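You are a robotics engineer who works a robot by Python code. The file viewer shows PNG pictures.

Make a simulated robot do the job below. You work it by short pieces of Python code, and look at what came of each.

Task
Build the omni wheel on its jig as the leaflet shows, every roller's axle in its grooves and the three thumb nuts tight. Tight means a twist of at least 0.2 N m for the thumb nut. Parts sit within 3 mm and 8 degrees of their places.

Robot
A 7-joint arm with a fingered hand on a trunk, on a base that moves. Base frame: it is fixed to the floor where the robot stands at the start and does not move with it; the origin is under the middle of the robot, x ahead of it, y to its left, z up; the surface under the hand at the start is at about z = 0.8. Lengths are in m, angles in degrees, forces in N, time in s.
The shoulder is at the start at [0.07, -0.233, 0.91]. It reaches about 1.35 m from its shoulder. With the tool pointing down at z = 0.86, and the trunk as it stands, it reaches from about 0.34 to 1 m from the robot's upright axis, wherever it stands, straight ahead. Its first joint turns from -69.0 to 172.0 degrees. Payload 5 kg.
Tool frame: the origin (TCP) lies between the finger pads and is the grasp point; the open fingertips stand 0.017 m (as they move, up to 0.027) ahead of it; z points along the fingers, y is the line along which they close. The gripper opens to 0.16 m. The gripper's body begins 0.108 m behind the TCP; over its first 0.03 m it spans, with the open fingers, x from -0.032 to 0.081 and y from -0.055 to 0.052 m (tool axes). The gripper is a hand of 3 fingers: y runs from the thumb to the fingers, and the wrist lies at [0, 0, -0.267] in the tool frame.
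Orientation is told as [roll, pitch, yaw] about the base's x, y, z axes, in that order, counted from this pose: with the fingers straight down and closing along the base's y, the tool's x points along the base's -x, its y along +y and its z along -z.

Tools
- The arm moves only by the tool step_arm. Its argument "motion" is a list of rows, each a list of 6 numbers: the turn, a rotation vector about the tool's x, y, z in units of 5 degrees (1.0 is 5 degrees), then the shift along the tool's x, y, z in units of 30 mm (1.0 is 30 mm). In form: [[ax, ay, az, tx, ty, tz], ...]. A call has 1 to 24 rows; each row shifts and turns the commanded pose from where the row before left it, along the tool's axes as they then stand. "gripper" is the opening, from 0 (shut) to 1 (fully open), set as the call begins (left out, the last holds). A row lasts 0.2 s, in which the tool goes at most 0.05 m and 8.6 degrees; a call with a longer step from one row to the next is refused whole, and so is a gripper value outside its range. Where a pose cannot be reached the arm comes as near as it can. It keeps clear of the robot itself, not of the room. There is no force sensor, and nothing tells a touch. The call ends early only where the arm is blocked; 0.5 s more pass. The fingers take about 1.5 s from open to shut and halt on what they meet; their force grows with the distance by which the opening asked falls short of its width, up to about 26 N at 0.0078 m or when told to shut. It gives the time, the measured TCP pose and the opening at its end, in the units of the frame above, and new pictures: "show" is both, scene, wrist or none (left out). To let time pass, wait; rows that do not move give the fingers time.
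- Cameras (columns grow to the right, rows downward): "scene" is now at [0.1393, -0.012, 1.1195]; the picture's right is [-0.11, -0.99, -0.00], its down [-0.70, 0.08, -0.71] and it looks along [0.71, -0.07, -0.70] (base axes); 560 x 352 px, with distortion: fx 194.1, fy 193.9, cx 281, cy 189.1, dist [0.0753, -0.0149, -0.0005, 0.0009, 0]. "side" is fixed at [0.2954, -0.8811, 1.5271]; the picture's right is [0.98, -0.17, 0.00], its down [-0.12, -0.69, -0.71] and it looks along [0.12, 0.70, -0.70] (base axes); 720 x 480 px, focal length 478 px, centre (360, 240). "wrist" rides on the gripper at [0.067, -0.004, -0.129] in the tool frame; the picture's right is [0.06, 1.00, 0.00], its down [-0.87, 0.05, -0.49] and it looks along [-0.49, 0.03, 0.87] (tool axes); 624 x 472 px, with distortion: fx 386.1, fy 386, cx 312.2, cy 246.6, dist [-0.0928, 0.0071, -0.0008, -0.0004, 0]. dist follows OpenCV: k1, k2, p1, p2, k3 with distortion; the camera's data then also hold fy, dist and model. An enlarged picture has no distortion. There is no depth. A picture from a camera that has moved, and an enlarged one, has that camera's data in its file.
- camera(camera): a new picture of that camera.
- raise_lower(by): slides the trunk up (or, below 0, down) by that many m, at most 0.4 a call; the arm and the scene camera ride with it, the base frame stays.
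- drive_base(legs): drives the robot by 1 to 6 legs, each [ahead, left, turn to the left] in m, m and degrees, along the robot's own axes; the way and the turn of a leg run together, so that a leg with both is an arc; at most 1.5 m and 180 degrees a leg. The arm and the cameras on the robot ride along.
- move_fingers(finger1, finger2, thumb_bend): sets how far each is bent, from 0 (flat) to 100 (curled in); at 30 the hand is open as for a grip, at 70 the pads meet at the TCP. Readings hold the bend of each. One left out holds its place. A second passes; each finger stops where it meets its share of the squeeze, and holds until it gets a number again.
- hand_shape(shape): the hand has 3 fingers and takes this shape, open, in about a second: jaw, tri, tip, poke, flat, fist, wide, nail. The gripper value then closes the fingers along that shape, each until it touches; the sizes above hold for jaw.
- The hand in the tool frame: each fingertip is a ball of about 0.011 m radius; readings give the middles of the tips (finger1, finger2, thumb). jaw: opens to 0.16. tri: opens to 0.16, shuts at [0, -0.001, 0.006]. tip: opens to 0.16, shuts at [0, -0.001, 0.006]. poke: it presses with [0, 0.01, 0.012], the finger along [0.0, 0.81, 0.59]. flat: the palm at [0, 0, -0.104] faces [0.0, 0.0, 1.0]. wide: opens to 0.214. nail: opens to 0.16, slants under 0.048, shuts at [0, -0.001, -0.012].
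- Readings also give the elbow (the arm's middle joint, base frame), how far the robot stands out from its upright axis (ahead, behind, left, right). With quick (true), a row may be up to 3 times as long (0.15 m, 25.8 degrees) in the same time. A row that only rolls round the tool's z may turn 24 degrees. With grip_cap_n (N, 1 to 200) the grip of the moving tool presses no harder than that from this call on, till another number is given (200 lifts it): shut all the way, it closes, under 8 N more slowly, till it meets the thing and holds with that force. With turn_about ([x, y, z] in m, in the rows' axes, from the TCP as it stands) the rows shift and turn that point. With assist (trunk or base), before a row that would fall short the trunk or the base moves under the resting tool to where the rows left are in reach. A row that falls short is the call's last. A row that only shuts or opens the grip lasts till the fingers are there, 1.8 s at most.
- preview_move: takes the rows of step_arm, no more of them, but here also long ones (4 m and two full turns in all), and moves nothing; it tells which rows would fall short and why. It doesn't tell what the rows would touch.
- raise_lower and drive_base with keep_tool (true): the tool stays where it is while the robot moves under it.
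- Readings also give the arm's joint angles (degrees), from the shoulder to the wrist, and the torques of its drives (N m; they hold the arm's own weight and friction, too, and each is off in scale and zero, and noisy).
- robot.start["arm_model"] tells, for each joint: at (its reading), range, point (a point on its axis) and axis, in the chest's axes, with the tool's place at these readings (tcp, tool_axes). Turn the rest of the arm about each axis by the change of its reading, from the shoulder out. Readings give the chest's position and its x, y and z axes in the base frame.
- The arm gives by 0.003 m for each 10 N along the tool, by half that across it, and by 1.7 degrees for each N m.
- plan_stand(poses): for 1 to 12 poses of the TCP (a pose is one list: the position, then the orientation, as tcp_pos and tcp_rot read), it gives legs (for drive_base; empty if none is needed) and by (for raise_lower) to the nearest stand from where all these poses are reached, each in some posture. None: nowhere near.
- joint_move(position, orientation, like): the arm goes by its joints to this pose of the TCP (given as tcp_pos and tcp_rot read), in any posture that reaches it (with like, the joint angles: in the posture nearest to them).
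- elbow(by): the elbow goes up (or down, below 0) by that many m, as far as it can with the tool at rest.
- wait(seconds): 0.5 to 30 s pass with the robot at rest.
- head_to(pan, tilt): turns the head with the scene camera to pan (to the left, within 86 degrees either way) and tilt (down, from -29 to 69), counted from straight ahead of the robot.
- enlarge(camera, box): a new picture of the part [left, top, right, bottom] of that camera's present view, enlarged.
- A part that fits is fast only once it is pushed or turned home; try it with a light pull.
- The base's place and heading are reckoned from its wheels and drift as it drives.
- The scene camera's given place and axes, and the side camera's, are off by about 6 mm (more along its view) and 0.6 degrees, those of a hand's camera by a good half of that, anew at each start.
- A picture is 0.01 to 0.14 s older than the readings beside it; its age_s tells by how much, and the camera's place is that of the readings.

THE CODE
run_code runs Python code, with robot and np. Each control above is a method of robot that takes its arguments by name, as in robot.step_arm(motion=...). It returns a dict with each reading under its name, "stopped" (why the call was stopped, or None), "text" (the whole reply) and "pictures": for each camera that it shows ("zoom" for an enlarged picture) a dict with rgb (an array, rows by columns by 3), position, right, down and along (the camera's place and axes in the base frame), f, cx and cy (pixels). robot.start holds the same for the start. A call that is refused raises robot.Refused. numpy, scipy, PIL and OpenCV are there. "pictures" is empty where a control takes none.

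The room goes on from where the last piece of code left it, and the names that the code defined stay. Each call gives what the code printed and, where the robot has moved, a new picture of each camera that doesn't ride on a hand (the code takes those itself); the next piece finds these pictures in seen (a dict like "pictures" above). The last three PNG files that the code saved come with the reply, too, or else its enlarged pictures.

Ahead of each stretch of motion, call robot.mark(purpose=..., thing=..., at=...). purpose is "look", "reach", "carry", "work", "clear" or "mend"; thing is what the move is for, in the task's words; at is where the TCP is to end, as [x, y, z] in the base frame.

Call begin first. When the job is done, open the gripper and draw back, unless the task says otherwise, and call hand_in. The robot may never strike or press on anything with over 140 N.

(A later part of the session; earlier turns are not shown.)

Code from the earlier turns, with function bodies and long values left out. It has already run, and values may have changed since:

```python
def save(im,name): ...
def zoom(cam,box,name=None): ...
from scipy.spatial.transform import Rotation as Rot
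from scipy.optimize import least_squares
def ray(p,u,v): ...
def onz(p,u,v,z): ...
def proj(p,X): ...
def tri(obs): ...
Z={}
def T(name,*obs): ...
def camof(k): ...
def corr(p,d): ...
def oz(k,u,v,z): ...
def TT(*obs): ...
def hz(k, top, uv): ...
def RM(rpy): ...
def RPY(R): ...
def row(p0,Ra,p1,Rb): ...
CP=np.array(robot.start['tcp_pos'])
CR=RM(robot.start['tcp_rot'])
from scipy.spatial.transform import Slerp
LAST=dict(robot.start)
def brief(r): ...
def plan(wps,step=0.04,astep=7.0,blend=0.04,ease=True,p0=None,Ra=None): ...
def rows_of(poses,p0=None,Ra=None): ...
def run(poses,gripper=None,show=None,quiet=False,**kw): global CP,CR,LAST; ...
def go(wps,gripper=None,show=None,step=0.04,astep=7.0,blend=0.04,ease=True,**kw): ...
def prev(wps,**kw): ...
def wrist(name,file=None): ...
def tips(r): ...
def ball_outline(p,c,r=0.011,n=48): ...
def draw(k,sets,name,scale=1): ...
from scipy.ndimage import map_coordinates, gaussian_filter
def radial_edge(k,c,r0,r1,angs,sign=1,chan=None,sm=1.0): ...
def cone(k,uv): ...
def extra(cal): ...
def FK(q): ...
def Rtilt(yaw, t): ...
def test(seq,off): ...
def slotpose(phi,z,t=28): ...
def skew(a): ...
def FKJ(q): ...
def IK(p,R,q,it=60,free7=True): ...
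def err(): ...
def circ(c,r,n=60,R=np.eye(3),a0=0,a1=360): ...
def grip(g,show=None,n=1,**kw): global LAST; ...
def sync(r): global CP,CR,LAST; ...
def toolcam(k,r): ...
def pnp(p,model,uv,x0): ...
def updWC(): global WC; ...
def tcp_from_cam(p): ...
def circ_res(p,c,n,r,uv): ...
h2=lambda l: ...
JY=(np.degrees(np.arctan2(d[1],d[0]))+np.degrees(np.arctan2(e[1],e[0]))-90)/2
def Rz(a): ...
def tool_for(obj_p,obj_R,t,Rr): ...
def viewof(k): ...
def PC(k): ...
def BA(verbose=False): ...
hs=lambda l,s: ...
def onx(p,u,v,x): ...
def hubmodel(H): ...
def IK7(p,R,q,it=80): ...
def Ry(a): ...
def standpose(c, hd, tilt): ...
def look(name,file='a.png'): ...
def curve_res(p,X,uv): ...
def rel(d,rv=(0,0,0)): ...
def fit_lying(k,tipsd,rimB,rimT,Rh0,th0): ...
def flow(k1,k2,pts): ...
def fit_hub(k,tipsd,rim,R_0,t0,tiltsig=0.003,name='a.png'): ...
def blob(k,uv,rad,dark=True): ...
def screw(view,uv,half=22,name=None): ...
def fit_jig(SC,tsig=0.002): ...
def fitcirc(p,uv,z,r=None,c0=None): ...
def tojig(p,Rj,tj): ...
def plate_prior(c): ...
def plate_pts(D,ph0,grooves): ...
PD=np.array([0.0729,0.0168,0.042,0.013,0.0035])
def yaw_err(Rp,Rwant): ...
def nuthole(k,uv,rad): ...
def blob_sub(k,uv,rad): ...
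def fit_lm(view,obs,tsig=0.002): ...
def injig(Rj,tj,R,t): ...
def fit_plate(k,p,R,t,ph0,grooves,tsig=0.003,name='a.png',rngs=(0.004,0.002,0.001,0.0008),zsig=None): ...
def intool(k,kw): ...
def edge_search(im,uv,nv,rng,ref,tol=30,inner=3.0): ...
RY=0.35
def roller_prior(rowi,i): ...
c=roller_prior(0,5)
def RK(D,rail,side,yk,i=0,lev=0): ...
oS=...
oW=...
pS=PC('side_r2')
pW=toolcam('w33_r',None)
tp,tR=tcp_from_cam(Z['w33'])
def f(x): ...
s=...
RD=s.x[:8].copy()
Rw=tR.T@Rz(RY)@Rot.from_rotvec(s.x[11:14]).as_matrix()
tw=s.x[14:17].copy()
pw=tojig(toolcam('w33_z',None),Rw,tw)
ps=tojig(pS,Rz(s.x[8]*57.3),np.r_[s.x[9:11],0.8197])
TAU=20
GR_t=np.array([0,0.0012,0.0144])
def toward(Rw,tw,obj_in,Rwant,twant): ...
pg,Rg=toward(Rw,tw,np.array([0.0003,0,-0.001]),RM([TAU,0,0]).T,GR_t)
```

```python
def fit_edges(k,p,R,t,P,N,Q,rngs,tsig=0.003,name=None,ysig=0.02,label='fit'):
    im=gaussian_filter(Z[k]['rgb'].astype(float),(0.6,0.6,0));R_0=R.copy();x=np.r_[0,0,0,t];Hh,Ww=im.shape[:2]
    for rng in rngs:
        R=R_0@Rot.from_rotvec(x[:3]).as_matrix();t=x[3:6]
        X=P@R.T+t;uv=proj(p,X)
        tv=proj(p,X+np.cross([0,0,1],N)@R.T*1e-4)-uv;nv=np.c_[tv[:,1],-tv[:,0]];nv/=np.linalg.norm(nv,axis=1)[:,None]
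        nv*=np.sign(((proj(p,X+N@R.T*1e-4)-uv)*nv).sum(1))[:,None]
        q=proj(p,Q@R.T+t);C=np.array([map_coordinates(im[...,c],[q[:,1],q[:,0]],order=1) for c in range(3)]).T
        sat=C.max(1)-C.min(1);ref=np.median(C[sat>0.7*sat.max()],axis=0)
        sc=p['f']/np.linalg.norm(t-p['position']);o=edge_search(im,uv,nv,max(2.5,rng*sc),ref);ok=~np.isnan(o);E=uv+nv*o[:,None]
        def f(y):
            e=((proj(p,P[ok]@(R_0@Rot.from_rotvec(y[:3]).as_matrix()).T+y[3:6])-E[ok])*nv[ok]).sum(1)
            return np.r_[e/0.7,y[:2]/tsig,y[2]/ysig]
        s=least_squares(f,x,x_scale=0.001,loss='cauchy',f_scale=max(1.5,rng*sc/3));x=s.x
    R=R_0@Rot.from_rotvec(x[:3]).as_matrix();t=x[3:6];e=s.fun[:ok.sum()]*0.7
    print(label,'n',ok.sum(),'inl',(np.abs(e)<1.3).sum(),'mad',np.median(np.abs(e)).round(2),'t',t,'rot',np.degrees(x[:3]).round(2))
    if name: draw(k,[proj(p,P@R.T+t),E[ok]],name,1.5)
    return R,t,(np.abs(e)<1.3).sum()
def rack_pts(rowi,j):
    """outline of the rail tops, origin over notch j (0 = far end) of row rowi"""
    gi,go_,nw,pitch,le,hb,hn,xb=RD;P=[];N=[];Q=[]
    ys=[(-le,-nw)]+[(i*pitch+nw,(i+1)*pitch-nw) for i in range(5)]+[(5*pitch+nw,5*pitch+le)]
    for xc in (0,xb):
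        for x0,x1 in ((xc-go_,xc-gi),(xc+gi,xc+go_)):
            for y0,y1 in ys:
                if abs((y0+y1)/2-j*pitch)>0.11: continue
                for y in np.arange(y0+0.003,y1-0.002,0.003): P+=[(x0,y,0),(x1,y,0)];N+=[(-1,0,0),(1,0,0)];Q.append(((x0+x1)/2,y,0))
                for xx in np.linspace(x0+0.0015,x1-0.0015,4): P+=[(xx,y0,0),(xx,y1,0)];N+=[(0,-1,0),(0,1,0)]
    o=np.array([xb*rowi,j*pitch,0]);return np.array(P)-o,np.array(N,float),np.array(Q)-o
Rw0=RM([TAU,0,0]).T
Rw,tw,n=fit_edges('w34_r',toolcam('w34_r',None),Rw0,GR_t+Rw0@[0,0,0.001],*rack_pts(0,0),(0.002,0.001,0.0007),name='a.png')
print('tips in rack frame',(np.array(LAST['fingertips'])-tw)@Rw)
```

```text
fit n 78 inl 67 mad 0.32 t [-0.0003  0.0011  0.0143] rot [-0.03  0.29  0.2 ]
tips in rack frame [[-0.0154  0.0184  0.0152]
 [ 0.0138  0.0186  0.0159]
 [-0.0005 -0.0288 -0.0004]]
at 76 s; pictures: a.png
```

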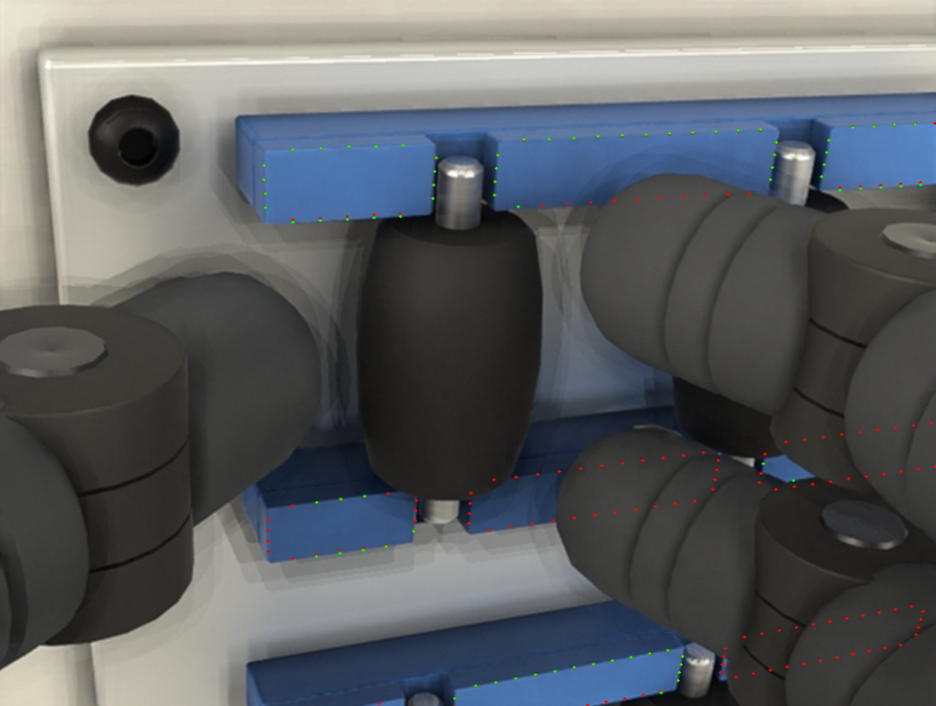

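```python
r=go([(CP+[0.0007,0,-0.001],CR)])
r=grip(0,grip_cap_n=10)
Z['w35_r']=zoom('wrist',[210,110,420,310],'a.png')
Rw,tw,n=fit_edges('w35_r',toolcam('w35_r',None),Rw,tw,*rack_pts(0,0),(0.002,0.001,0.0007))
print('tips in rack frame',(np.array(LAST['fingertips'])-tw)@Rw)
r=go([(CP+[0,0,0.008],CR)],step=0.004)
Z['w36_r']=zoom('wrist',[210,110,420,310],'b.png')
```

```text
t 76.2 stop None tcp [0.3513, -0.5747, 0.8327] [20.4, -0.4, 0.0] | cmd [ 0.352  -0.5749  0.8316] [20.1 -0.3 -0.1] w 0.0281 bend [63.0, 63.0, 63.0]
  tips [[0.0151, 0.0235, 0.0063], [-0.0141, 0.024, 0.0058], [0.0003, -0.0259, 0.0047]] q [87.4, 76.7, -123.0, 97.7, -47.6, 13.6, 19.9] tq [25.44, 0.0, 18.88, 2.42, 0.35, 0.29, -0.17] chest z 1.4566 elbow [0.0071, -0.7741, 1.4301]
t 77.7 stop None tcp [0.3514, -0.5747, 0.8326] [20.5, -0.4, 0.0] | cmd [ 0.352  -0.5749  0.8316] [20.1 -0.3 -0.1] w 0.0113 bend [67.0, 68.0, 67.0]
  tips [[0.0148, 0.016, 0.006], [-0.0153, 0.0151, 0.0052], [0.0006, -0.0185, 0.0053]] q [87.4, 76.7, -123.0, 97.6, -47.5, 13.7, 19.9] tq [25.44, 2.5, 15.43, 2.34, 0.25, 0.0, -0.31] chest z 1.4566 elbow [0.0071, -0.7741, 1.4301]
fit n 63 inl 55 mad 0.46 t [0.0001 0.0011 0.0135] rot [0.07 0.12 0.17]
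tips in rack frame [[-0.0147  0.0116  0.012 ]
 [ 0.0154  0.0103  0.0127]
 [-0.0006 -0.0212  0.001 ]]
t 78.9 stop None tcp [0.3532, -0.5762, 0.8419] [20.4, -0.4, 0.0] | cmd [ 0.352  -0.5749  0.8396] [20.1 -0.3 -0.1] w 0.01 bend [68.0, 68.0, 67.0]
  tips [[0.0146, 0.0152, 0.0069], [-0.0153, 0.0151, 0.0052], [0.0004, -0.017, 0.0047]] q [87.9, 77.2, -122.5, 98.2, -48.6, 13.6, 20.0] tq [26.21, -0.13, 19.06, 1.75, 0.21, 0.21, 0.08] chest z 1.4566 elbow [0.0044, -0.7767, 1.4315]
at 79 s; pictures: scene, side, a.png, b.png
```

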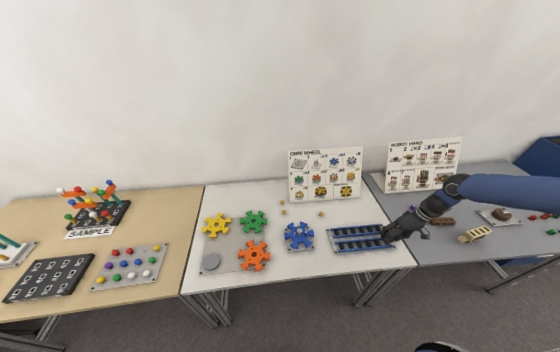

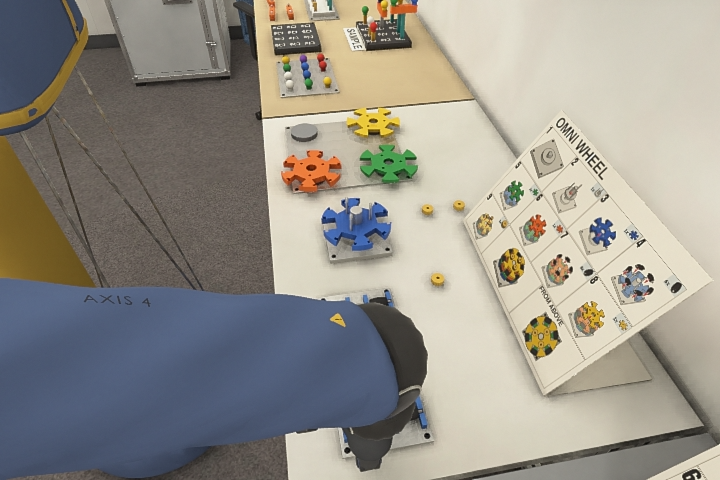

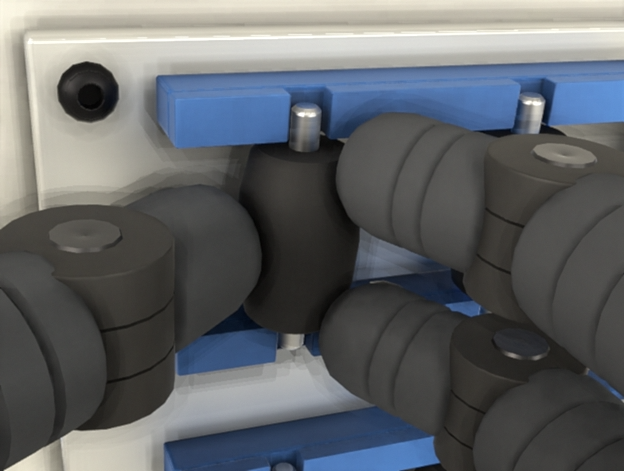

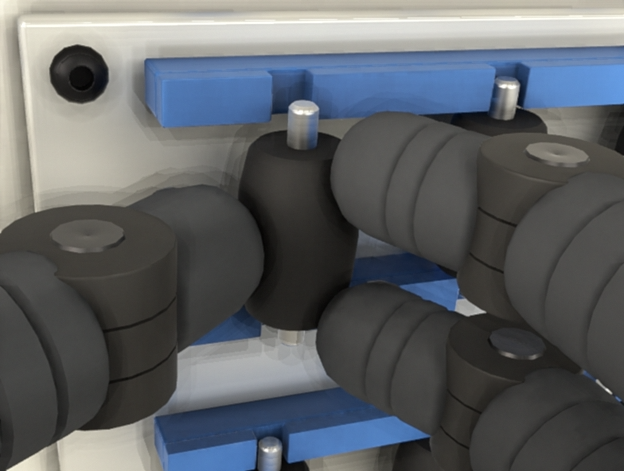

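```python
r=robot.wait(seconds=2);brief(r)
Z['w37_r']=zoom('wrist',[210,110,420,310],'b.png')
print(flow('w36_r','w37_r',[(303,148),(303,108),(290,332),(262,255),(333,175),(318,340)]))
print(flow('w35_r','w36_r',[(305,150),(290,335)]))
```

```text
t 80.9 stop None tcp [0.3533, -0.5762, 0.8418] [20.4, -0.4, 0.0] | cmd [ 0.352  -0.5749  0.8396] [20.1 -0.3 -0.1] w 0.01 bend [68.0, 68.0, 67.0]
  tips [[0.0146, 0.0152, 0.0069], [-0.0153, 0.0151, 0.0052], [0.0004, -0.017, 0.0047]] q [87.9, 77.2, -122.5, 98.1, -48.5, 13.6, 20.0] tq [26.44, 2.24, 19.53, 2.76, 0.41, 0.34, -0.07] chest z 1.4566 elbow [0.0044, -0.7767, 1.4315]
[[ 0.0675  0.2185]
 [ 0.0255  0.0017]
 [ 0.0023 -0.1019]
 [ 0.0864 -0.1277]
 [-0.1144  0.3306]
 [ 0.0578 -0.0797]]
[[ -2.7485  -2.0135]
 [-21.5965  -7.59  ]]
at 81 s; pictures: scene, side, b.png
```

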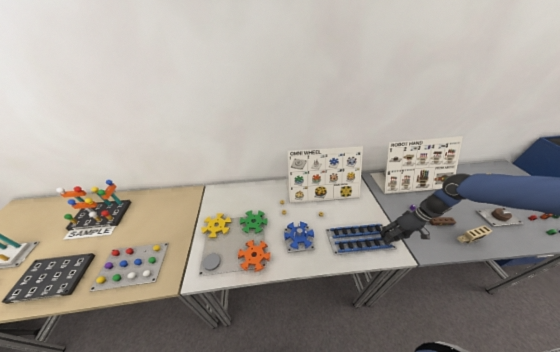

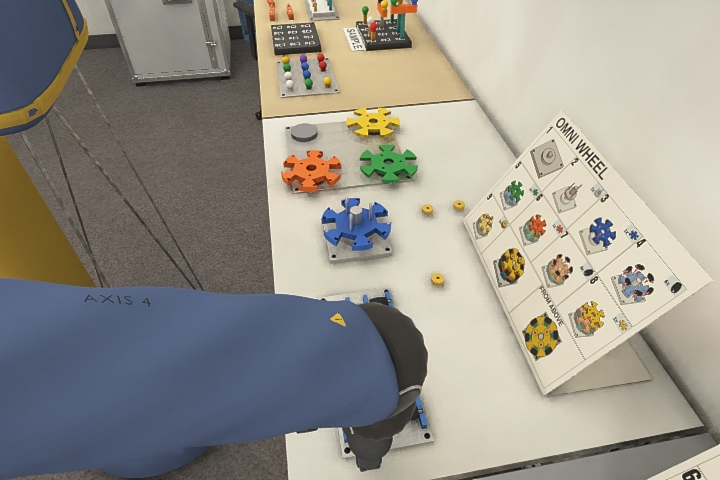

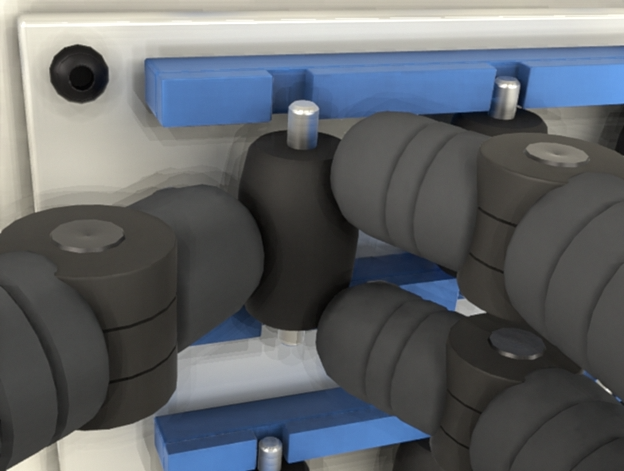

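```python
robot.mark(purpose='carry',thing='roller',at=[0.382,-0.222,0.862])
r=go([(CP+[0,0,0.012],CR)],step=0.004,grip_cap_n=7)
Z['w38_r']=zoom('wrist',[210,110,420,310],'b.png')
```

```text
t 82.3 stop None tcp [0.353, -0.5746, 0.8547] [20.4, -0.4, 0.0] | cmd [ 0.352  -0.5749  0.8516] [20.1 -0.3 -0.1] w 0.0105 bend [68.0, 68.0, 67.0]
  tips [[0.0157, 0.0152, 0.0067], [-0.0153, 0.0151, 0.0052], [-0.0006, -0.017, 0.0041]] q [88.8, 77.9, -121.8, 98.9, -50.0, 13.5, 20.1] tq [27.41, 0.16, 18.98, 1.98, 0.2, 0.46, 0.12] chest z 1.4566 elbow [-0.0015, -0.7769, 1.4334]
at 82 s; pictures: scene, side, b.png
```

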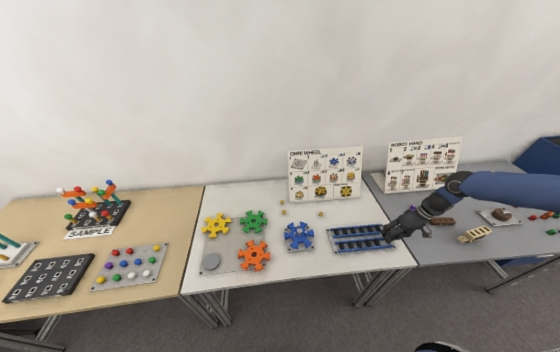

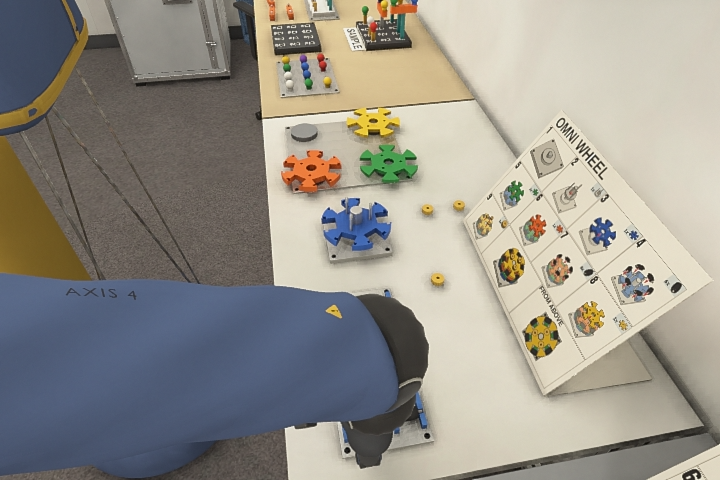

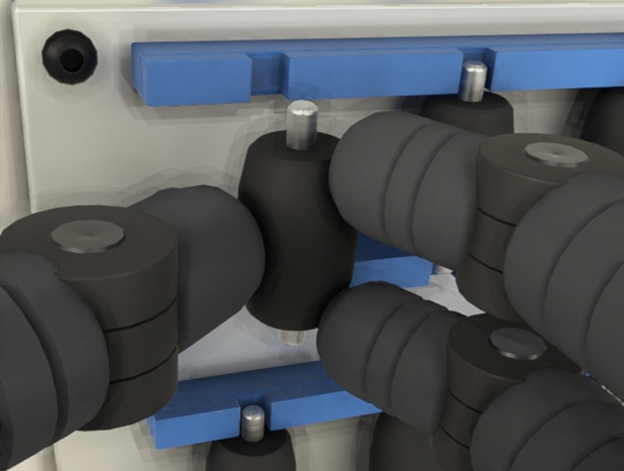

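```python
def roller_outline(p,c,ax):
    ax=ax/np.linalg.norm(ax);a=np.cross(ax,[0,1,0]);a/=np.linalg.norm(a);R=np.stack([a,np.cross(ax,a),ax],1)
    return [proj(p,np.vstack([circ(c+ax*s*0.016,0.009,40,R) for s in(-1,1)]+[circ(c,0.0115,50,R)])),proj(p,np.vstack([circ(c+ax*s,r_,12,R) for s,r_ in((0.0229,0.0018),(-0.0229,0.0018),(0.016,0.0025))]))]
def tip_top(p,c,ax,s):
    ax=ax/np.linalg.norm(ax);a=np.cross(ax,[0,1,0]);a/=np.linalg.norm(a);R=np.stack([a,np.cross(ax,a),ax],1)
    U=proj(p,np.vstack([circ(c+ax*s*0.0229,0.0018,36,R),circ(c+ax*s*0.0222,0.0025,36,R)]))
    return np.array([proj(p,c+ax*s*0.021)[0,0],U[:,1].min() if s>0 else U[:,1].max()])
def fit_roller(k,near,far,z0,zsig=0.0003):
    p=toolcam(k,None)
    def f(x):
        ax=np.array([1,x[3],x[4]]);return np.r_[tip_top(p,x[:3],ax,1)-near,(tip_top(p,x[:3],ax,-1)-far) if far is not None else [x[3]/0.01,0],(x[2]-z0)/zsig,x[4]/0.005]
    s=least_squares(f,[0,0.001,z0,0,0],x_scale=0.001);print('roller',s.x[:3],'yaw',np.degrees(s.x[3]).round(2),'res',s.fun.round(1))
    return s.x[:3],np.array([1,s.x[3],s.x[4]])
fit_roller('w35_r',(306,103),(291,349),0.0144)
RC,RA=fit_roller('w38_r',(302,100),(291,345),0.0154)
draw('w38_r',roller_outline(toolcam('w38_r',None),RC,RA),'b.png',1.5)
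PW=np.array([0.4180,-0.1607,0.8513]) # blue plate's top centre, reckoned frame
def slotframe(phi):
    u=Rz(phi)@[1,0,0];return Rz(phi+90),u*0.0639
def place_pose(PWc,phi,RC,h,tilt=30):
    Rs,o=slotframe(phi);R=Rz(JY)@Rs@RM([tilt,0,0]);return PWc+Rz(JY)@o+[0,0,h]-R@RC,R
p1,R1_=place_pose(PW,240,RC,0.017)
sl=Slerp([0,1],Rot.from_matrix([CR,R1_]))
wp=[(CP+[0.003,0.03,0.03],sl(0.1).as_matrix()),(p1+[-0.01,-0.04,0.008],R1_),(p1,R1_)]
prev(wp+[(p1-[0,0,0.02],R1_)])
r=go(wp,step=0.03)
look('w39')
Z['w39_r']=zoom('wrist',[210,110,420,310],'c.png')
```

```text
roller [0.0002 0.0004 0.0145] yaw 0.13 res [ 0.  -0.4 -0.   0.5  0.2 -0.2]
roller [0.0004 0.     0.0155] yaw -0.76 res [ 0.  -0.5 -0.   0.7  0.3 -0.3]
11 every row is in reach
fingertips at the last pose, as now bent (base frame): [[0.378, -0.202, 0.865], [0.404, -0.217, 0.865], [0.377, -0.235, 0.851]]
t 85.6 stop None tcp [0.383, -0.2235, 0.8831] [29.9, -0.2, -29.7] | cmd [ 0.3828 -0.2231  0.8817] [ 30.   -0.  -29.7] w 0.0106 bend [68.0, 68.0, 67.0]
  tips [[0.0146, 0.0135, 0.0063], [-0.0153, 0.0151, 0.0052], [-0.0006, -0.017, 0.0041]] q [78.4, 63.2, -114.0, 122.2, -31.5, -16.7, 73.5] tq [30.65, 5.9, 19.75, 7.39, 1.62, -0.15, -0.06] chest z 1.4601 elbow [0.1203, -0.718, 1.3876]
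at 86 s; pictures: scene, side, b.png, a.png, c.png
```

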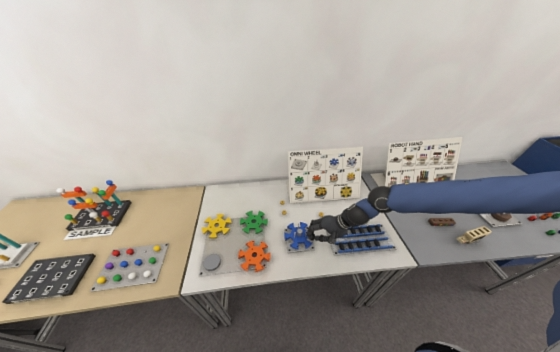

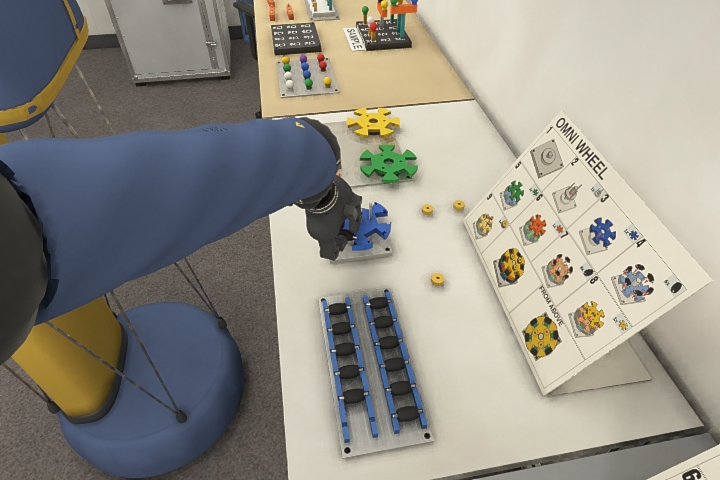

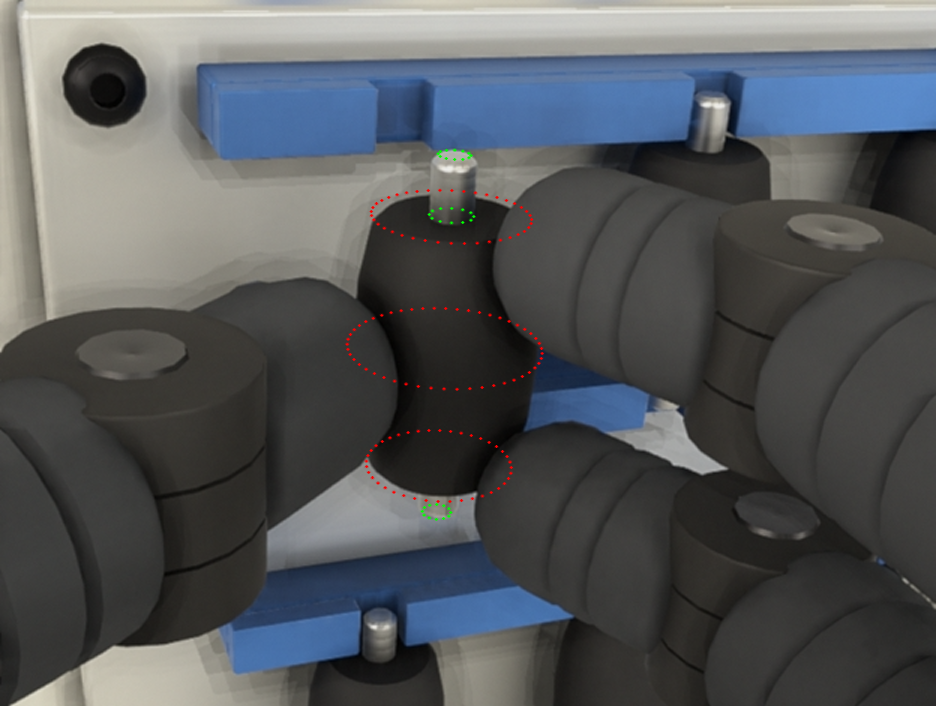

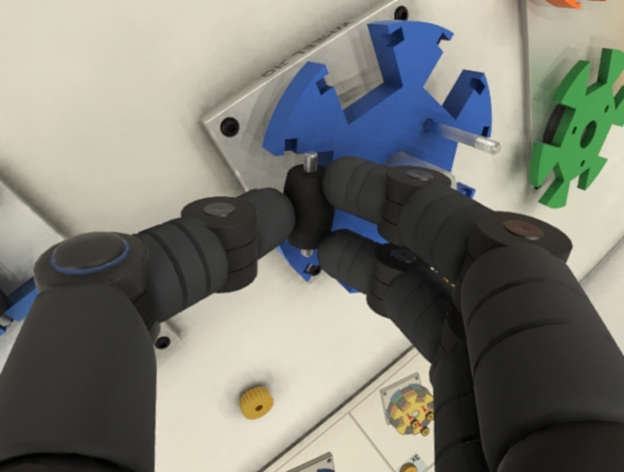

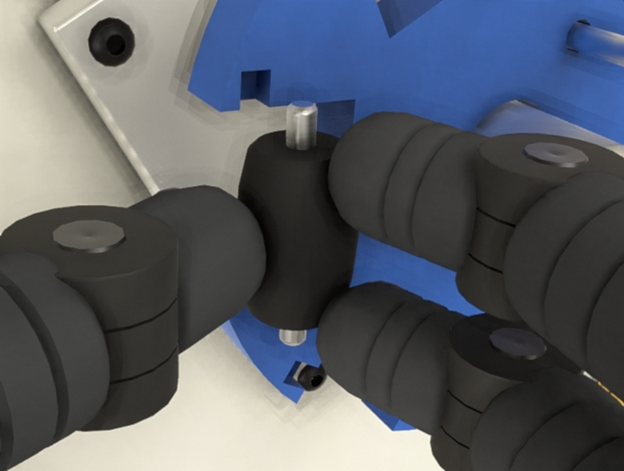

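```python
def plate_model(ph0,grooves,seated=True):
    P,N,T=plate_pts(PD,ph0,grooves)
    if seated: P,N=P[T<3],N[T<3]
    P,N=list(P),list(N)
    if grooves:
        for k in range(6):
            R=Rz(ph0+60*k)
            for sg in(-1,1):
                for f_ in (0.25,0.5,0.75):
                    l=sg*(0.0168+0.007*f_)
                    P+=[R@[0.061,l,0],R@[0.0668,l,0],R@[0.061+0.0058*f_,sg*0.0238,0]];N+=[R@[1,0,0],R@[-1,0,0],R@[0,-sg,0]]
    Q=np.vstack([circ([0,0,0],0.038,36)]+[[Rz(ph0+30+60*k)@[r_,0,0] for k in range(6) for r_ in(0.05,0.058,0.066)]])
    return np.array(P),np.array(N,float),Q
def slot_fix(view,phi,ph0,PWc,name='a.png',box=(225,10,520,320)):
    k=view+'_pl';Z[k]=zoom('wrist',list(box));tp,tR=tcp_from_cam(Z[view])
    Rp,tpl,n=fit_edges(k,toolcam(k,None),tR.T@Rz(JY),tR.T@(PWc-tp),*plate_model(ph0,True),(0.003,0.0015,0.0008),name=name,ysig=0.01,label='plate')
    Rs,o=slotframe(phi);print('plate world',tp+tR@tpl)
    return Rp@Rs,tpl+Rp@o,n
Rs,ts,n=slot_fix('w39',240,0,PW)
print('roller in slot frame',Rs.T@(RC-ts),'axis',Rs.T@RA)
```

```text
plate n 130 inl 125 mad 0.16 t [0.0001 0.0465 0.063 ] rot [-0.03 -0.14 -0.17]
plate world [ 0.4195 -0.1601  0.8516]
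roller in slot frame [-0.0001 -0.0001  0.0179] axis [-0.9999 -0.0165 -0.0062]
at 86 s; pictures: a.png
```

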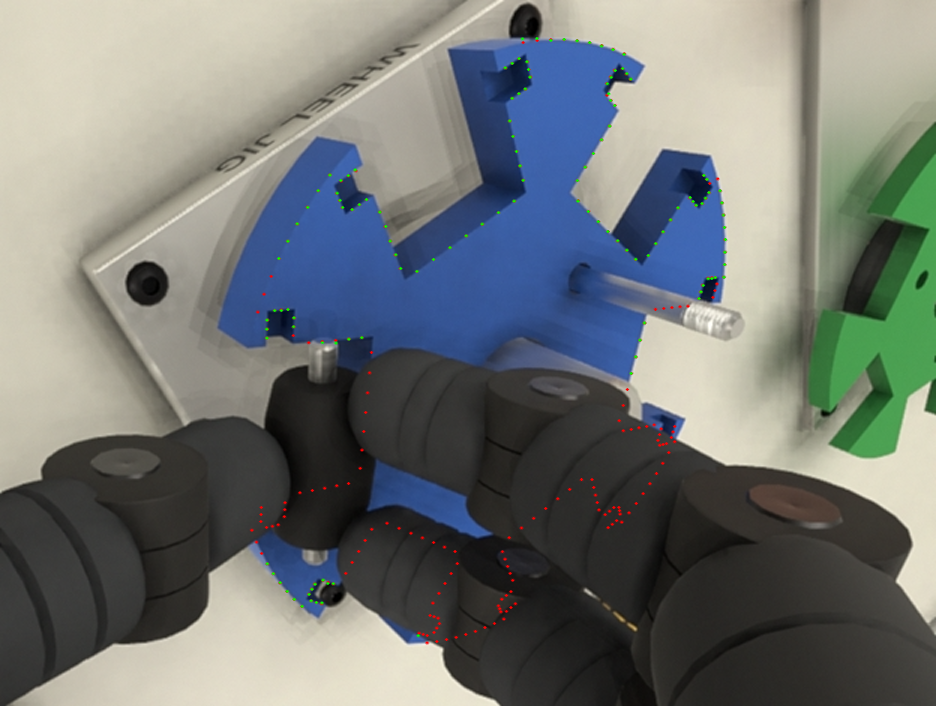

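```python
def lower_into(Rs,ts,RC,RA,h,tilt=30):
    a=Rs.T@RA;dy=np.degrees(np.arctan2(-a[1],-a[0]))
    dR=Rs@Rz(-dy)@Rs.T        # turn of the tool, in its own axes
    X=ts+Rs@[0,0,h]
    return CP+CR@(X-dR@RC),CR@dR
pf,Rf=lower_into(Rs,ts,RC,RA,-0.0025);print(pf,RPY(Rf))
r=go([(pf+[0,0,0.008],Rf),(pf,Rf)],step=0.006,blend=0.003)
look('w40')
Z['w40_r']=zoom('wrist',[210,110,420,310],'c.png')
Rs,ts,n=slot_fix('w40',240,0,PW,name=None,box=(225,10,560,340))
print('roller in slot frame',Rs.T@(RC-ts),'axis',Rs.T@RA)
```

```text
[ 0.3828 -0.223   0.8613] [ 29.9993   0.001  -30.6481]
t 86.8 stop None tcp [0.3836, -0.2241, 0.8621] [29.9, -0.1, -30.5] | cmd [ 0.3828 -0.223   0.8613] [ 30.    0.  -30.6] w 0.0106 bend [68.0, 68.0, 67.0]
  tips [[0.0146, 0.0135, 0.0063], [-0.0153, 0.0151, 0.0052], [-0.0006, -0.017, 0.0041]] q [77.6, 62.3, -115.5, 121.0, -29.2, -17.3, 73.4] tq [32.29, 5.17, 18.76, 8.19, 2.05, 0.0, -0.06] chest z 1.4573 elbow [0.1319, -0.7186, 1.38]
plate n 120 inl 114 mad 0.18 t [0.0013 0.0561 0.0453] rot [-0.08 -0.18  0.07]
plate world [ 0.4184 -0.1602  0.8509]
roller in slot frame [-0.      0.0004 -0.0021] axis [-1.0001  0.002  -0.0021]
at 87 s; pictures: scene, side, a.png, c.png
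```

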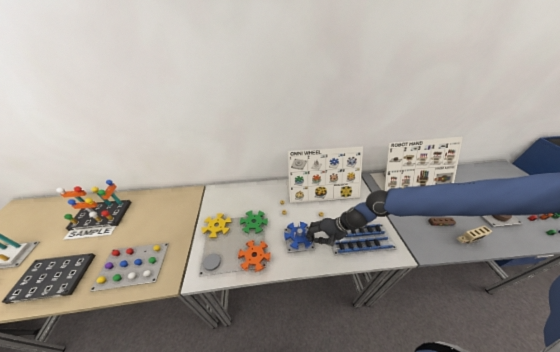

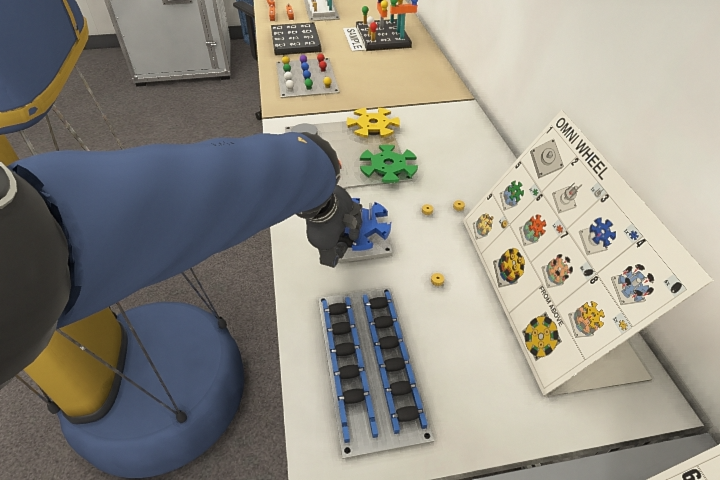

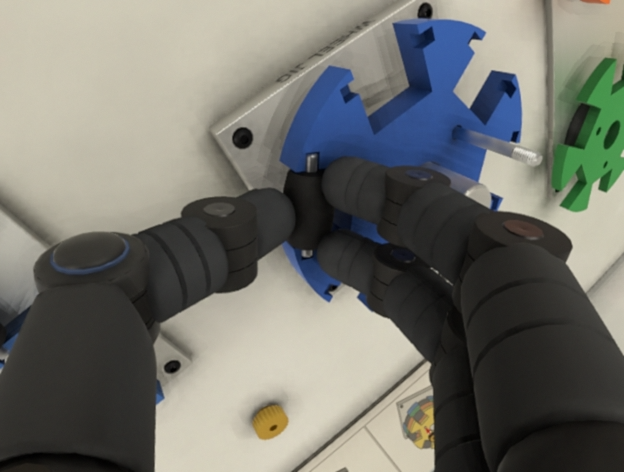

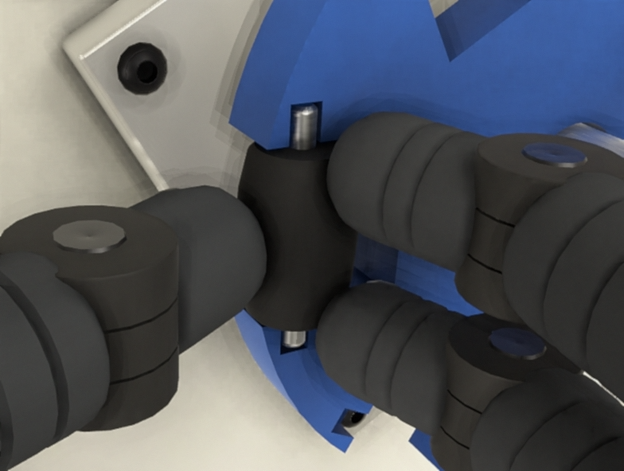

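```python
def release_roller(view):
    out=-(CR[:,1]*[1,1,0]);out/=np.linalg.norm(out)
    robot.mark(purpose='clear',thing='roller',at=[float(v) for v in CP+[0,0,0.03]+out*0.005])
    run([(CP,CR),(CP,CR)]+plan([(CP+[0,0,0.03]+out*0.005,CR)],step=0.015),gripper=0.0235/0.16)
    look(view,None);Z[view+'_r']=zoom('wrist',[190,70,420,300],'c.png')
release_roller('w41')
```

```text
t 89.1 stop None tcp [0.3809, -0.2269, 0.8929] [29.9, -0.1, -30.5] | cmd [ 0.3803 -0.2273  0.8913] [ 30.    0.  -30.6] w 0.0239 bend [64.0, 64.0, 64.0]
  tips [[0.0148, 0.0224, 0.0055], [-0.0148, 0.0219, 0.006], [0.0, -0.0236, 0.0051]] q [79.5, 64.1, -114.2, 123.3, -32.1, -16.9, 75.0] tq [31.14, 4.32, 19.65, 8.7, 1.54, -0.12, -0.14] chest z 1.4573 elbow [0.1145, -0.7243, 1.3931]
at 89 s; pictures: scene, side, c.png
```

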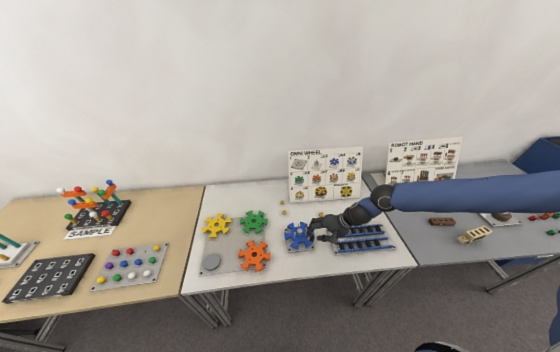

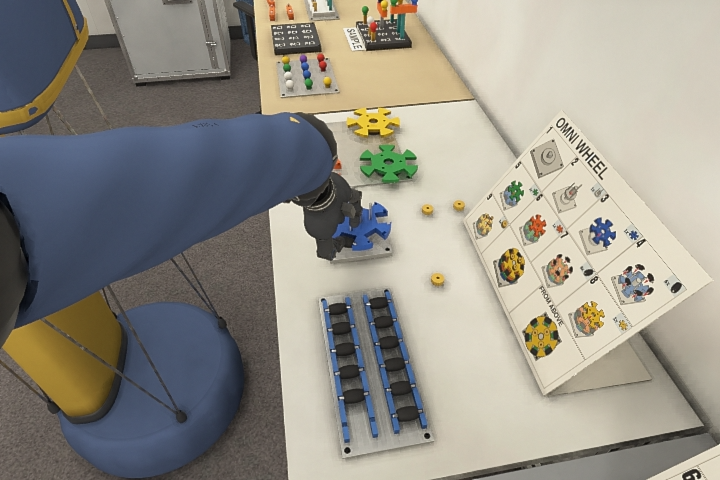

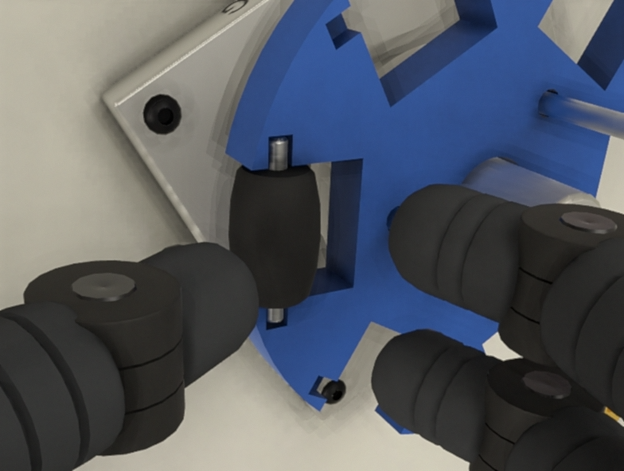

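```python
RB=[210,110,420,310];HL=0.0153;RE=0.0087
def axR(ax):
    ax=ax/np.linalg.norm(ax);a=np.cross(ax,[0,1,0]);a/=np.linalg.norm(a);return ax,np.stack([a,np.cross(ax,a),ax],1)
def junction_pred(p,c,ax):
    ax,R=axR(ax);U=proj(p,circ(c+ax*HL,0.0025,72,R));return np.array([proj(p,c+ax*(HL+0.001))[0,0],U[:,1].max()])
def find_junction(k,uv,sc):
    im=gaussian_filter(Z[k]['rgb'].astype(float).max(2),0.7);best=None
    w=0.0025*sc
    for du in np.arange(-2.5,2.51,0.1)*sc/1000:
        for dv in np.arange(-2.5,2.51,0.1)*sc/1000:
            u,v=uv[0]+du,uv[1]+dv
            ins=np.array([(u+a*w,v-b*sc/1000) for a in(-0.8,-0.4,0,0.4,0.8) for b in(0.7+abs(a)*0.3,1.2,1.7)])
            out=np.array([(u+a*w,v+0.4*sc/1000) for a in(-0.8,-0.4,0,0.4,0.8)]+[(u+a*w,v-b*sc/1000) for a in(-1.2,1.2) for b in(0.5,1,1.5)])
            f_=lambda q:np.clip(map_coordinates(im,[q[:,1],q[:,0]],order=1),35,85).mean()
            s_=f_(ins)-f_(out)
            if best is None or s_>best[0]: best=(s_,u,v)
    _,u,v=best
    xs=np.arange(-1.6*w,1.6*w,0.25);pr=np.clip(map_coordinates(im,[np.full_like(xs,v-1.2*sc/1000),u+xs],order=1),35,90);g=np.gradient(pr)
    u+=(xs[g.argmax()]+xs[g.argmin()])/2
    ys=np.arange(-1.2,1.2,0.04)*sc/1000;g=np.gradient(np.mean([map_coordinates(im,[v+ys,np.full_like(ys,u+a*w)],order=1) for a in(-.2,0,.2)],0));v+=ys[g.argmin()]
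    return np.array([u,v]),best[0]
def find_roller(k,c0,ax0=np.array([1.,0,0]),name=None,zsig=0.0003):
    p=toolcam(k,None);sc=p['f']/np.linalg.norm(c0+[0.016,0,0]-p['position'])
    J,q=find_junction(k,junction_pred(p,c0,ax0),sc);sh=J-junction_pred(p,c0,ax0)
    ax,R=axR(ax0);U=proj(p,circ(c0-ax*HL,RE,90,R))+sh;ub,vb=U[U[:,1].argmax()]
    im=gaussian_filter(Z[k]['rgb'].astype(float).max(2),0.7);E=[]
    for u in ub+np.linspace(-5.2,4.2,15)*sc/1000:
        ys=np.arange(vb-3.5*sc/1000,vb+2*sc/1000,0.25);g=np.gradient(np.clip(map_coordinates(im,[ys,np.full_like(ys,u)],order=1),0,130))
        if g.max()>2.5: E.append((u,ys[g.argmax()]))
    def f(x):
        a=np.array([1,x[3],x[4]]);a_,R=axR(a)
        return np.r_[(junction_pred(p,x[:3],a)-J)*2,curve_res(p,circ(x[:3]-a_*HL,RE,180,R),np.array(E))*0.7 if E else [],(x[2]-c0[2])/zsig,x[4]/0.02,x[3]/0.03]
    s=least_squares(f,np.r_[c0,0,0],x_scale=0.001,loss='soft_l1');c,a=s.x[:3],np.array([1,s.x[3],s.x[4]])
    print('roller',c,'yaw',np.degrees(s.x[3]).round(2),'pitch',np.degrees(s.x[4]).round(2),'q',round(q),'J',J.round(1),'n',len(E),'res',np.abs(s.fun).max().round(1))
    if name:
        a_,R=axR(a);draw(k,[proj(p,np.vstack([circ(c+a_*s_*HL,RE,30,R) for s_ in(-1,1)])),np.array([J]+E),proj(p,np.array([c+a_*0.0229,c-a_*0.0229]))],name,1.3)
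    return c,a,q
for k,z in (('w34_r',0.0153),('w35_r',0.0144),('w36_r',0.0154),('w38_r',0.0154),('w39_r',0.0154)): find_roller(k,np.array([0,0.0005,z]),name='a.png')
for phi in (180,300,0,60,120):
    y=0 if phi in(180,300) else 180;c=roller_prior(0,4 if y==0 else 0);Rg=RM([TAU,0,y]);p1,R1_=place_pose(PW,phi,RC,0.017)
    mid=RM([25,0,(y+(phi+90 if phi<170 else phi-270))/2])
    print(phi,test(([([0.39,-0.3,0.9],RM([15,0,75]))] if y else [])+[(c+[0,0,0.045],Rg),(c+[0,0,0.014],Rg),((c+p1)/2+[0,0,0.05],mid),(p1,R1_),(p1-[0,0,0.02],R1_)],np.zeros(3)))
```

```text
roller [0.0001 0.0005 0.0151] yaw 0.37 pitch 3.08 q 34 J [305.  152.4] n 10 res 2.7
roller [0.0005 0.0004 0.0142] yaw -0.12 pitch 3.25 q 38 J [303.5 151.7] n 6 res 2.8
roller [0.0005 0.0003 0.0152] yaw -0.82 pitch 3.74 q 46 J [301.5 149.3] n 14 res 3.3
roller [0.0006 0.0001 0.0151] yaw -3.66 pitch 3.34 q 34 J [296.  148.4] n 15 res 2.9
roller [0.0006 0.0002 0.0152] yaw -1.35 pitch 1.95 q 37 J [300.5 149.7] n 14 res 1.7
180 every row is in reach
300 every row is in reach
0 every row is in reach
60 every row is in reach
120 every row is in reach
at 89 s; pictures: scene, side, a.png
```

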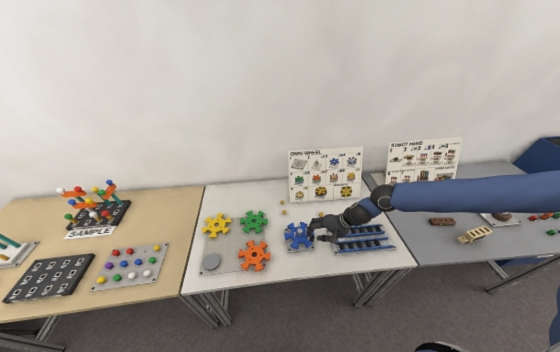

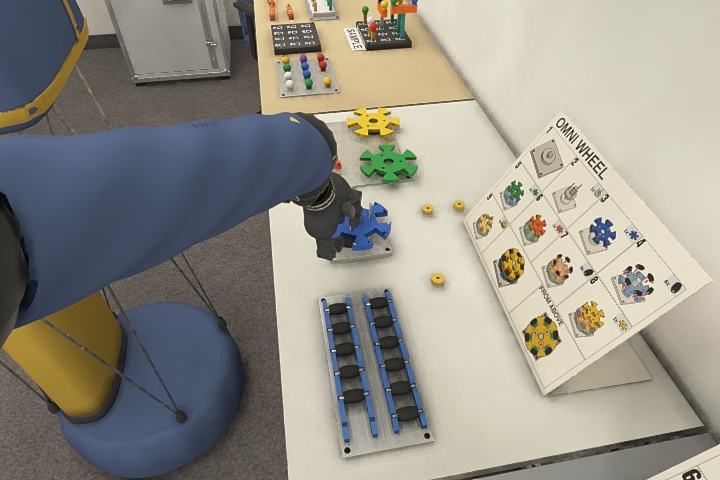

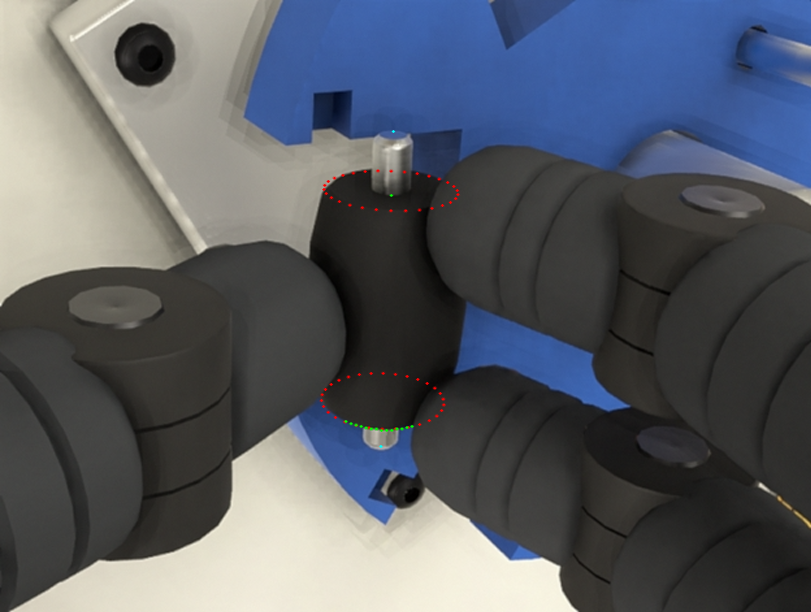

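```python
HL=0.0157
def find_junction(k,uv,sc):
    im=gaussian_filter(Z[k]['rgb'].astype(float).mean(2),0.7);w=0.0025*sc;mm=sc/1000
    ins=np.array([(a*w,-b*mm) for a in(-0.8,-0.4,0,0.4,0.8) for b in(0.7+abs(a)*0.3,1.2,1.7)])
    out=np.array([(a*w,0.4*mm) for a in(-0.8,-0.4,0,0.4,0.8)]+[(a*w,-b*mm) for a in(-1.25,1.25) for b in(0.5,1,1.5)])
    G=np.array([(du,dv) for du in np.arange(-2.5,2.51,0.1) for dv in np.arange(-2.5,2.51,0.1)])*mm+uv
    f_=lambda q:np.clip(map_coordinates(im,[G[:,1,None]+q[:,1],G[:,0,None]+q[:,0]],order=1),35,75).mean(1)
    S_=f_(ins)-f_(out);u,v=G[S_.argmax()]
    xs=np.arange(-1.7*w,1.7*w,0.2);pr=np.mean([map_coordinates(im,[np.full_like(xs,v-b*mm),u+xs],order=1) for b in(1.0,1.3,1.6)],0)
    lo=np.percentile(pr,8);on=np.nonzero(pr>lo+22)[0]
    segs=np.split(on,np.nonzero(np.diff(on)>6)[0]+1);on=max(segs,key=len);wid=(xs[on[-1]]-xs[on[0]])/mm
    if 4.3<wid<5.9: u+=(xs[on[0]]+xs[on[-1]])/2
    ys=np.arange(-1.2,1.2,0.04)*mm;g=np.gradient(np.mean([map_coordinates(im,[v+ys,np.full_like(ys,u+a*w)],order=1) for a in(-.2,0,.2)],0));v+=ys[g.argmin()]
    return np.array([u,v]),S_.max()
for k,z in (('w34_r',0.0153),('w35_r',0.0144),('w36_r',0.0154),('w38_r',0.0154),('w39_r',0.0154)): find_roller(k,np.array([0,0.0005,z]))
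VN=[41]
def nv(): VN[0]+=1;return 'w%d'%VN[0]
GR_t=np.array([0.0,0.0010,0.0140])
def rack_view(rowi,j,flip,name='a.png'):
    v=nv();look(v,None);k=v+'_k';Z[k]=zoom('wrist',[150,80,500,400]);tp,tR=tcp_from_cam(Z[v])
    c=roller_prior(rowi,5-j)+[0,0,0.0005]+RK_OFF
    Rw,tw,n=fit_edges(k,toolcam(k,None),tR.T@Rz(RY),tR.T@(c-tp),*rack_pts(rowi,j),(0.0025,0.0012,0.0007),name=name,ysig=0.01,label='rack')
    print('rack world off',tp+tR@tw-c)
    if flip: Rw=Rw@Rz(180)
    return v,Rw,tw,n
RK_OFF=np.zeros(3)
def to_rack(rowi,j,yaw,via):
    c=roller_prior(rowi,5-j);Rg=RM([TAU,0,yaw+RY]);pg=c-Rg@GR_t
    robot.mark(purpose='reach',thing='roller',at=[float(v) for v in pg])
    go(via(pg,Rg)+[(pg+[0,0,0.026],Rg)],gripper=0.027/0.16,step=0.045,astep=8,blend=0.05)
    v,Rw,tw,n=rack_view(rowi,j,yaw!=0)
    Z[v+'_r']=zoom('wrist',[200,90,410,290])
    c,a,q=find_roller(v+'_r',tw+Rw@[0,0,-0.001],name='b.png',zsig=0.0001)
    print('roller in rack',Rw.T@(c-tw))
    return Rw,tw,Rw.T@(c-tw),n
def mid(R1,R2,f): return Slerp([0,1],Rot.from_matrix([R1,R2]))(f).as_matrix()
S=to_rack(0,1,0,lambda pg,Rg:[(pg+[0,0.05,0.05],mid(CR,Rg,0.9))])
```

```text
roller [0.0002 0.0008 0.0154] yaw -0.56 pitch -0.54 q 30 J [304.9 152.5] n 8 res 0.5
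roller [0.0006 0.0004 0.0144] yaw -0.18 pitch 0.0 q 33 J [303.8 151.3] n 6 res 7.4
roller [0.0006 0.0003 0.0155] yaw -1.11 pitch -0.6 q 37 J [301.4 149.3] n 14 res 0.6
roller [0.0007 0.0001 0.0155] yaw -2.02 pitch -1.39 q 30 J [298.5 149.6] n 15 res 1.2
roller [0.0008 0.     0.0155] yaw -2.11 pitch -1.73 q 32 J [297.9 149.4] n 15 res 1.5
t 91.2 stop None tcp [0.3521, -0.5321, 0.8609] [20.0, -0.2, 0.2] | cmd [ 0.3516 -0.5325  0.8585] [20.   0.   0.3] w 0.0272 bend [63.0, 63.0, 63.0]
  tips [[0.0145, 0.0239, 0.0059], [-0.0152, 0.024, 0.006], [-0.0002, -0.0261, 0.0046]] q [86.6, 76.9, -118.8, 102.8, -50.4, 10.4, 24.0] tq [27.13, -0.06, 19.42, 2.8, 0.38, 0.2, 0.02] chest z 1.4608 elbow [0.005, -0.7731, 1.4347]
rack n 296 inl 280 mad 0.4 t [ 0.0009 -0.0083  0.0397] rot [ 0.04  0.15 -0.16]
rack world off [-0.0003  0.0006  0.0009]
roller [ 0.0015 -0.0086  0.0406] yaw 0.37 pitch -1.25 q 40 J [281.6 146.7] n 12 res 1.1
roller in rack [-0.0006 -0.     -0.001 ]
at 91 s; pictures: scene, side, a.png, b.png
```

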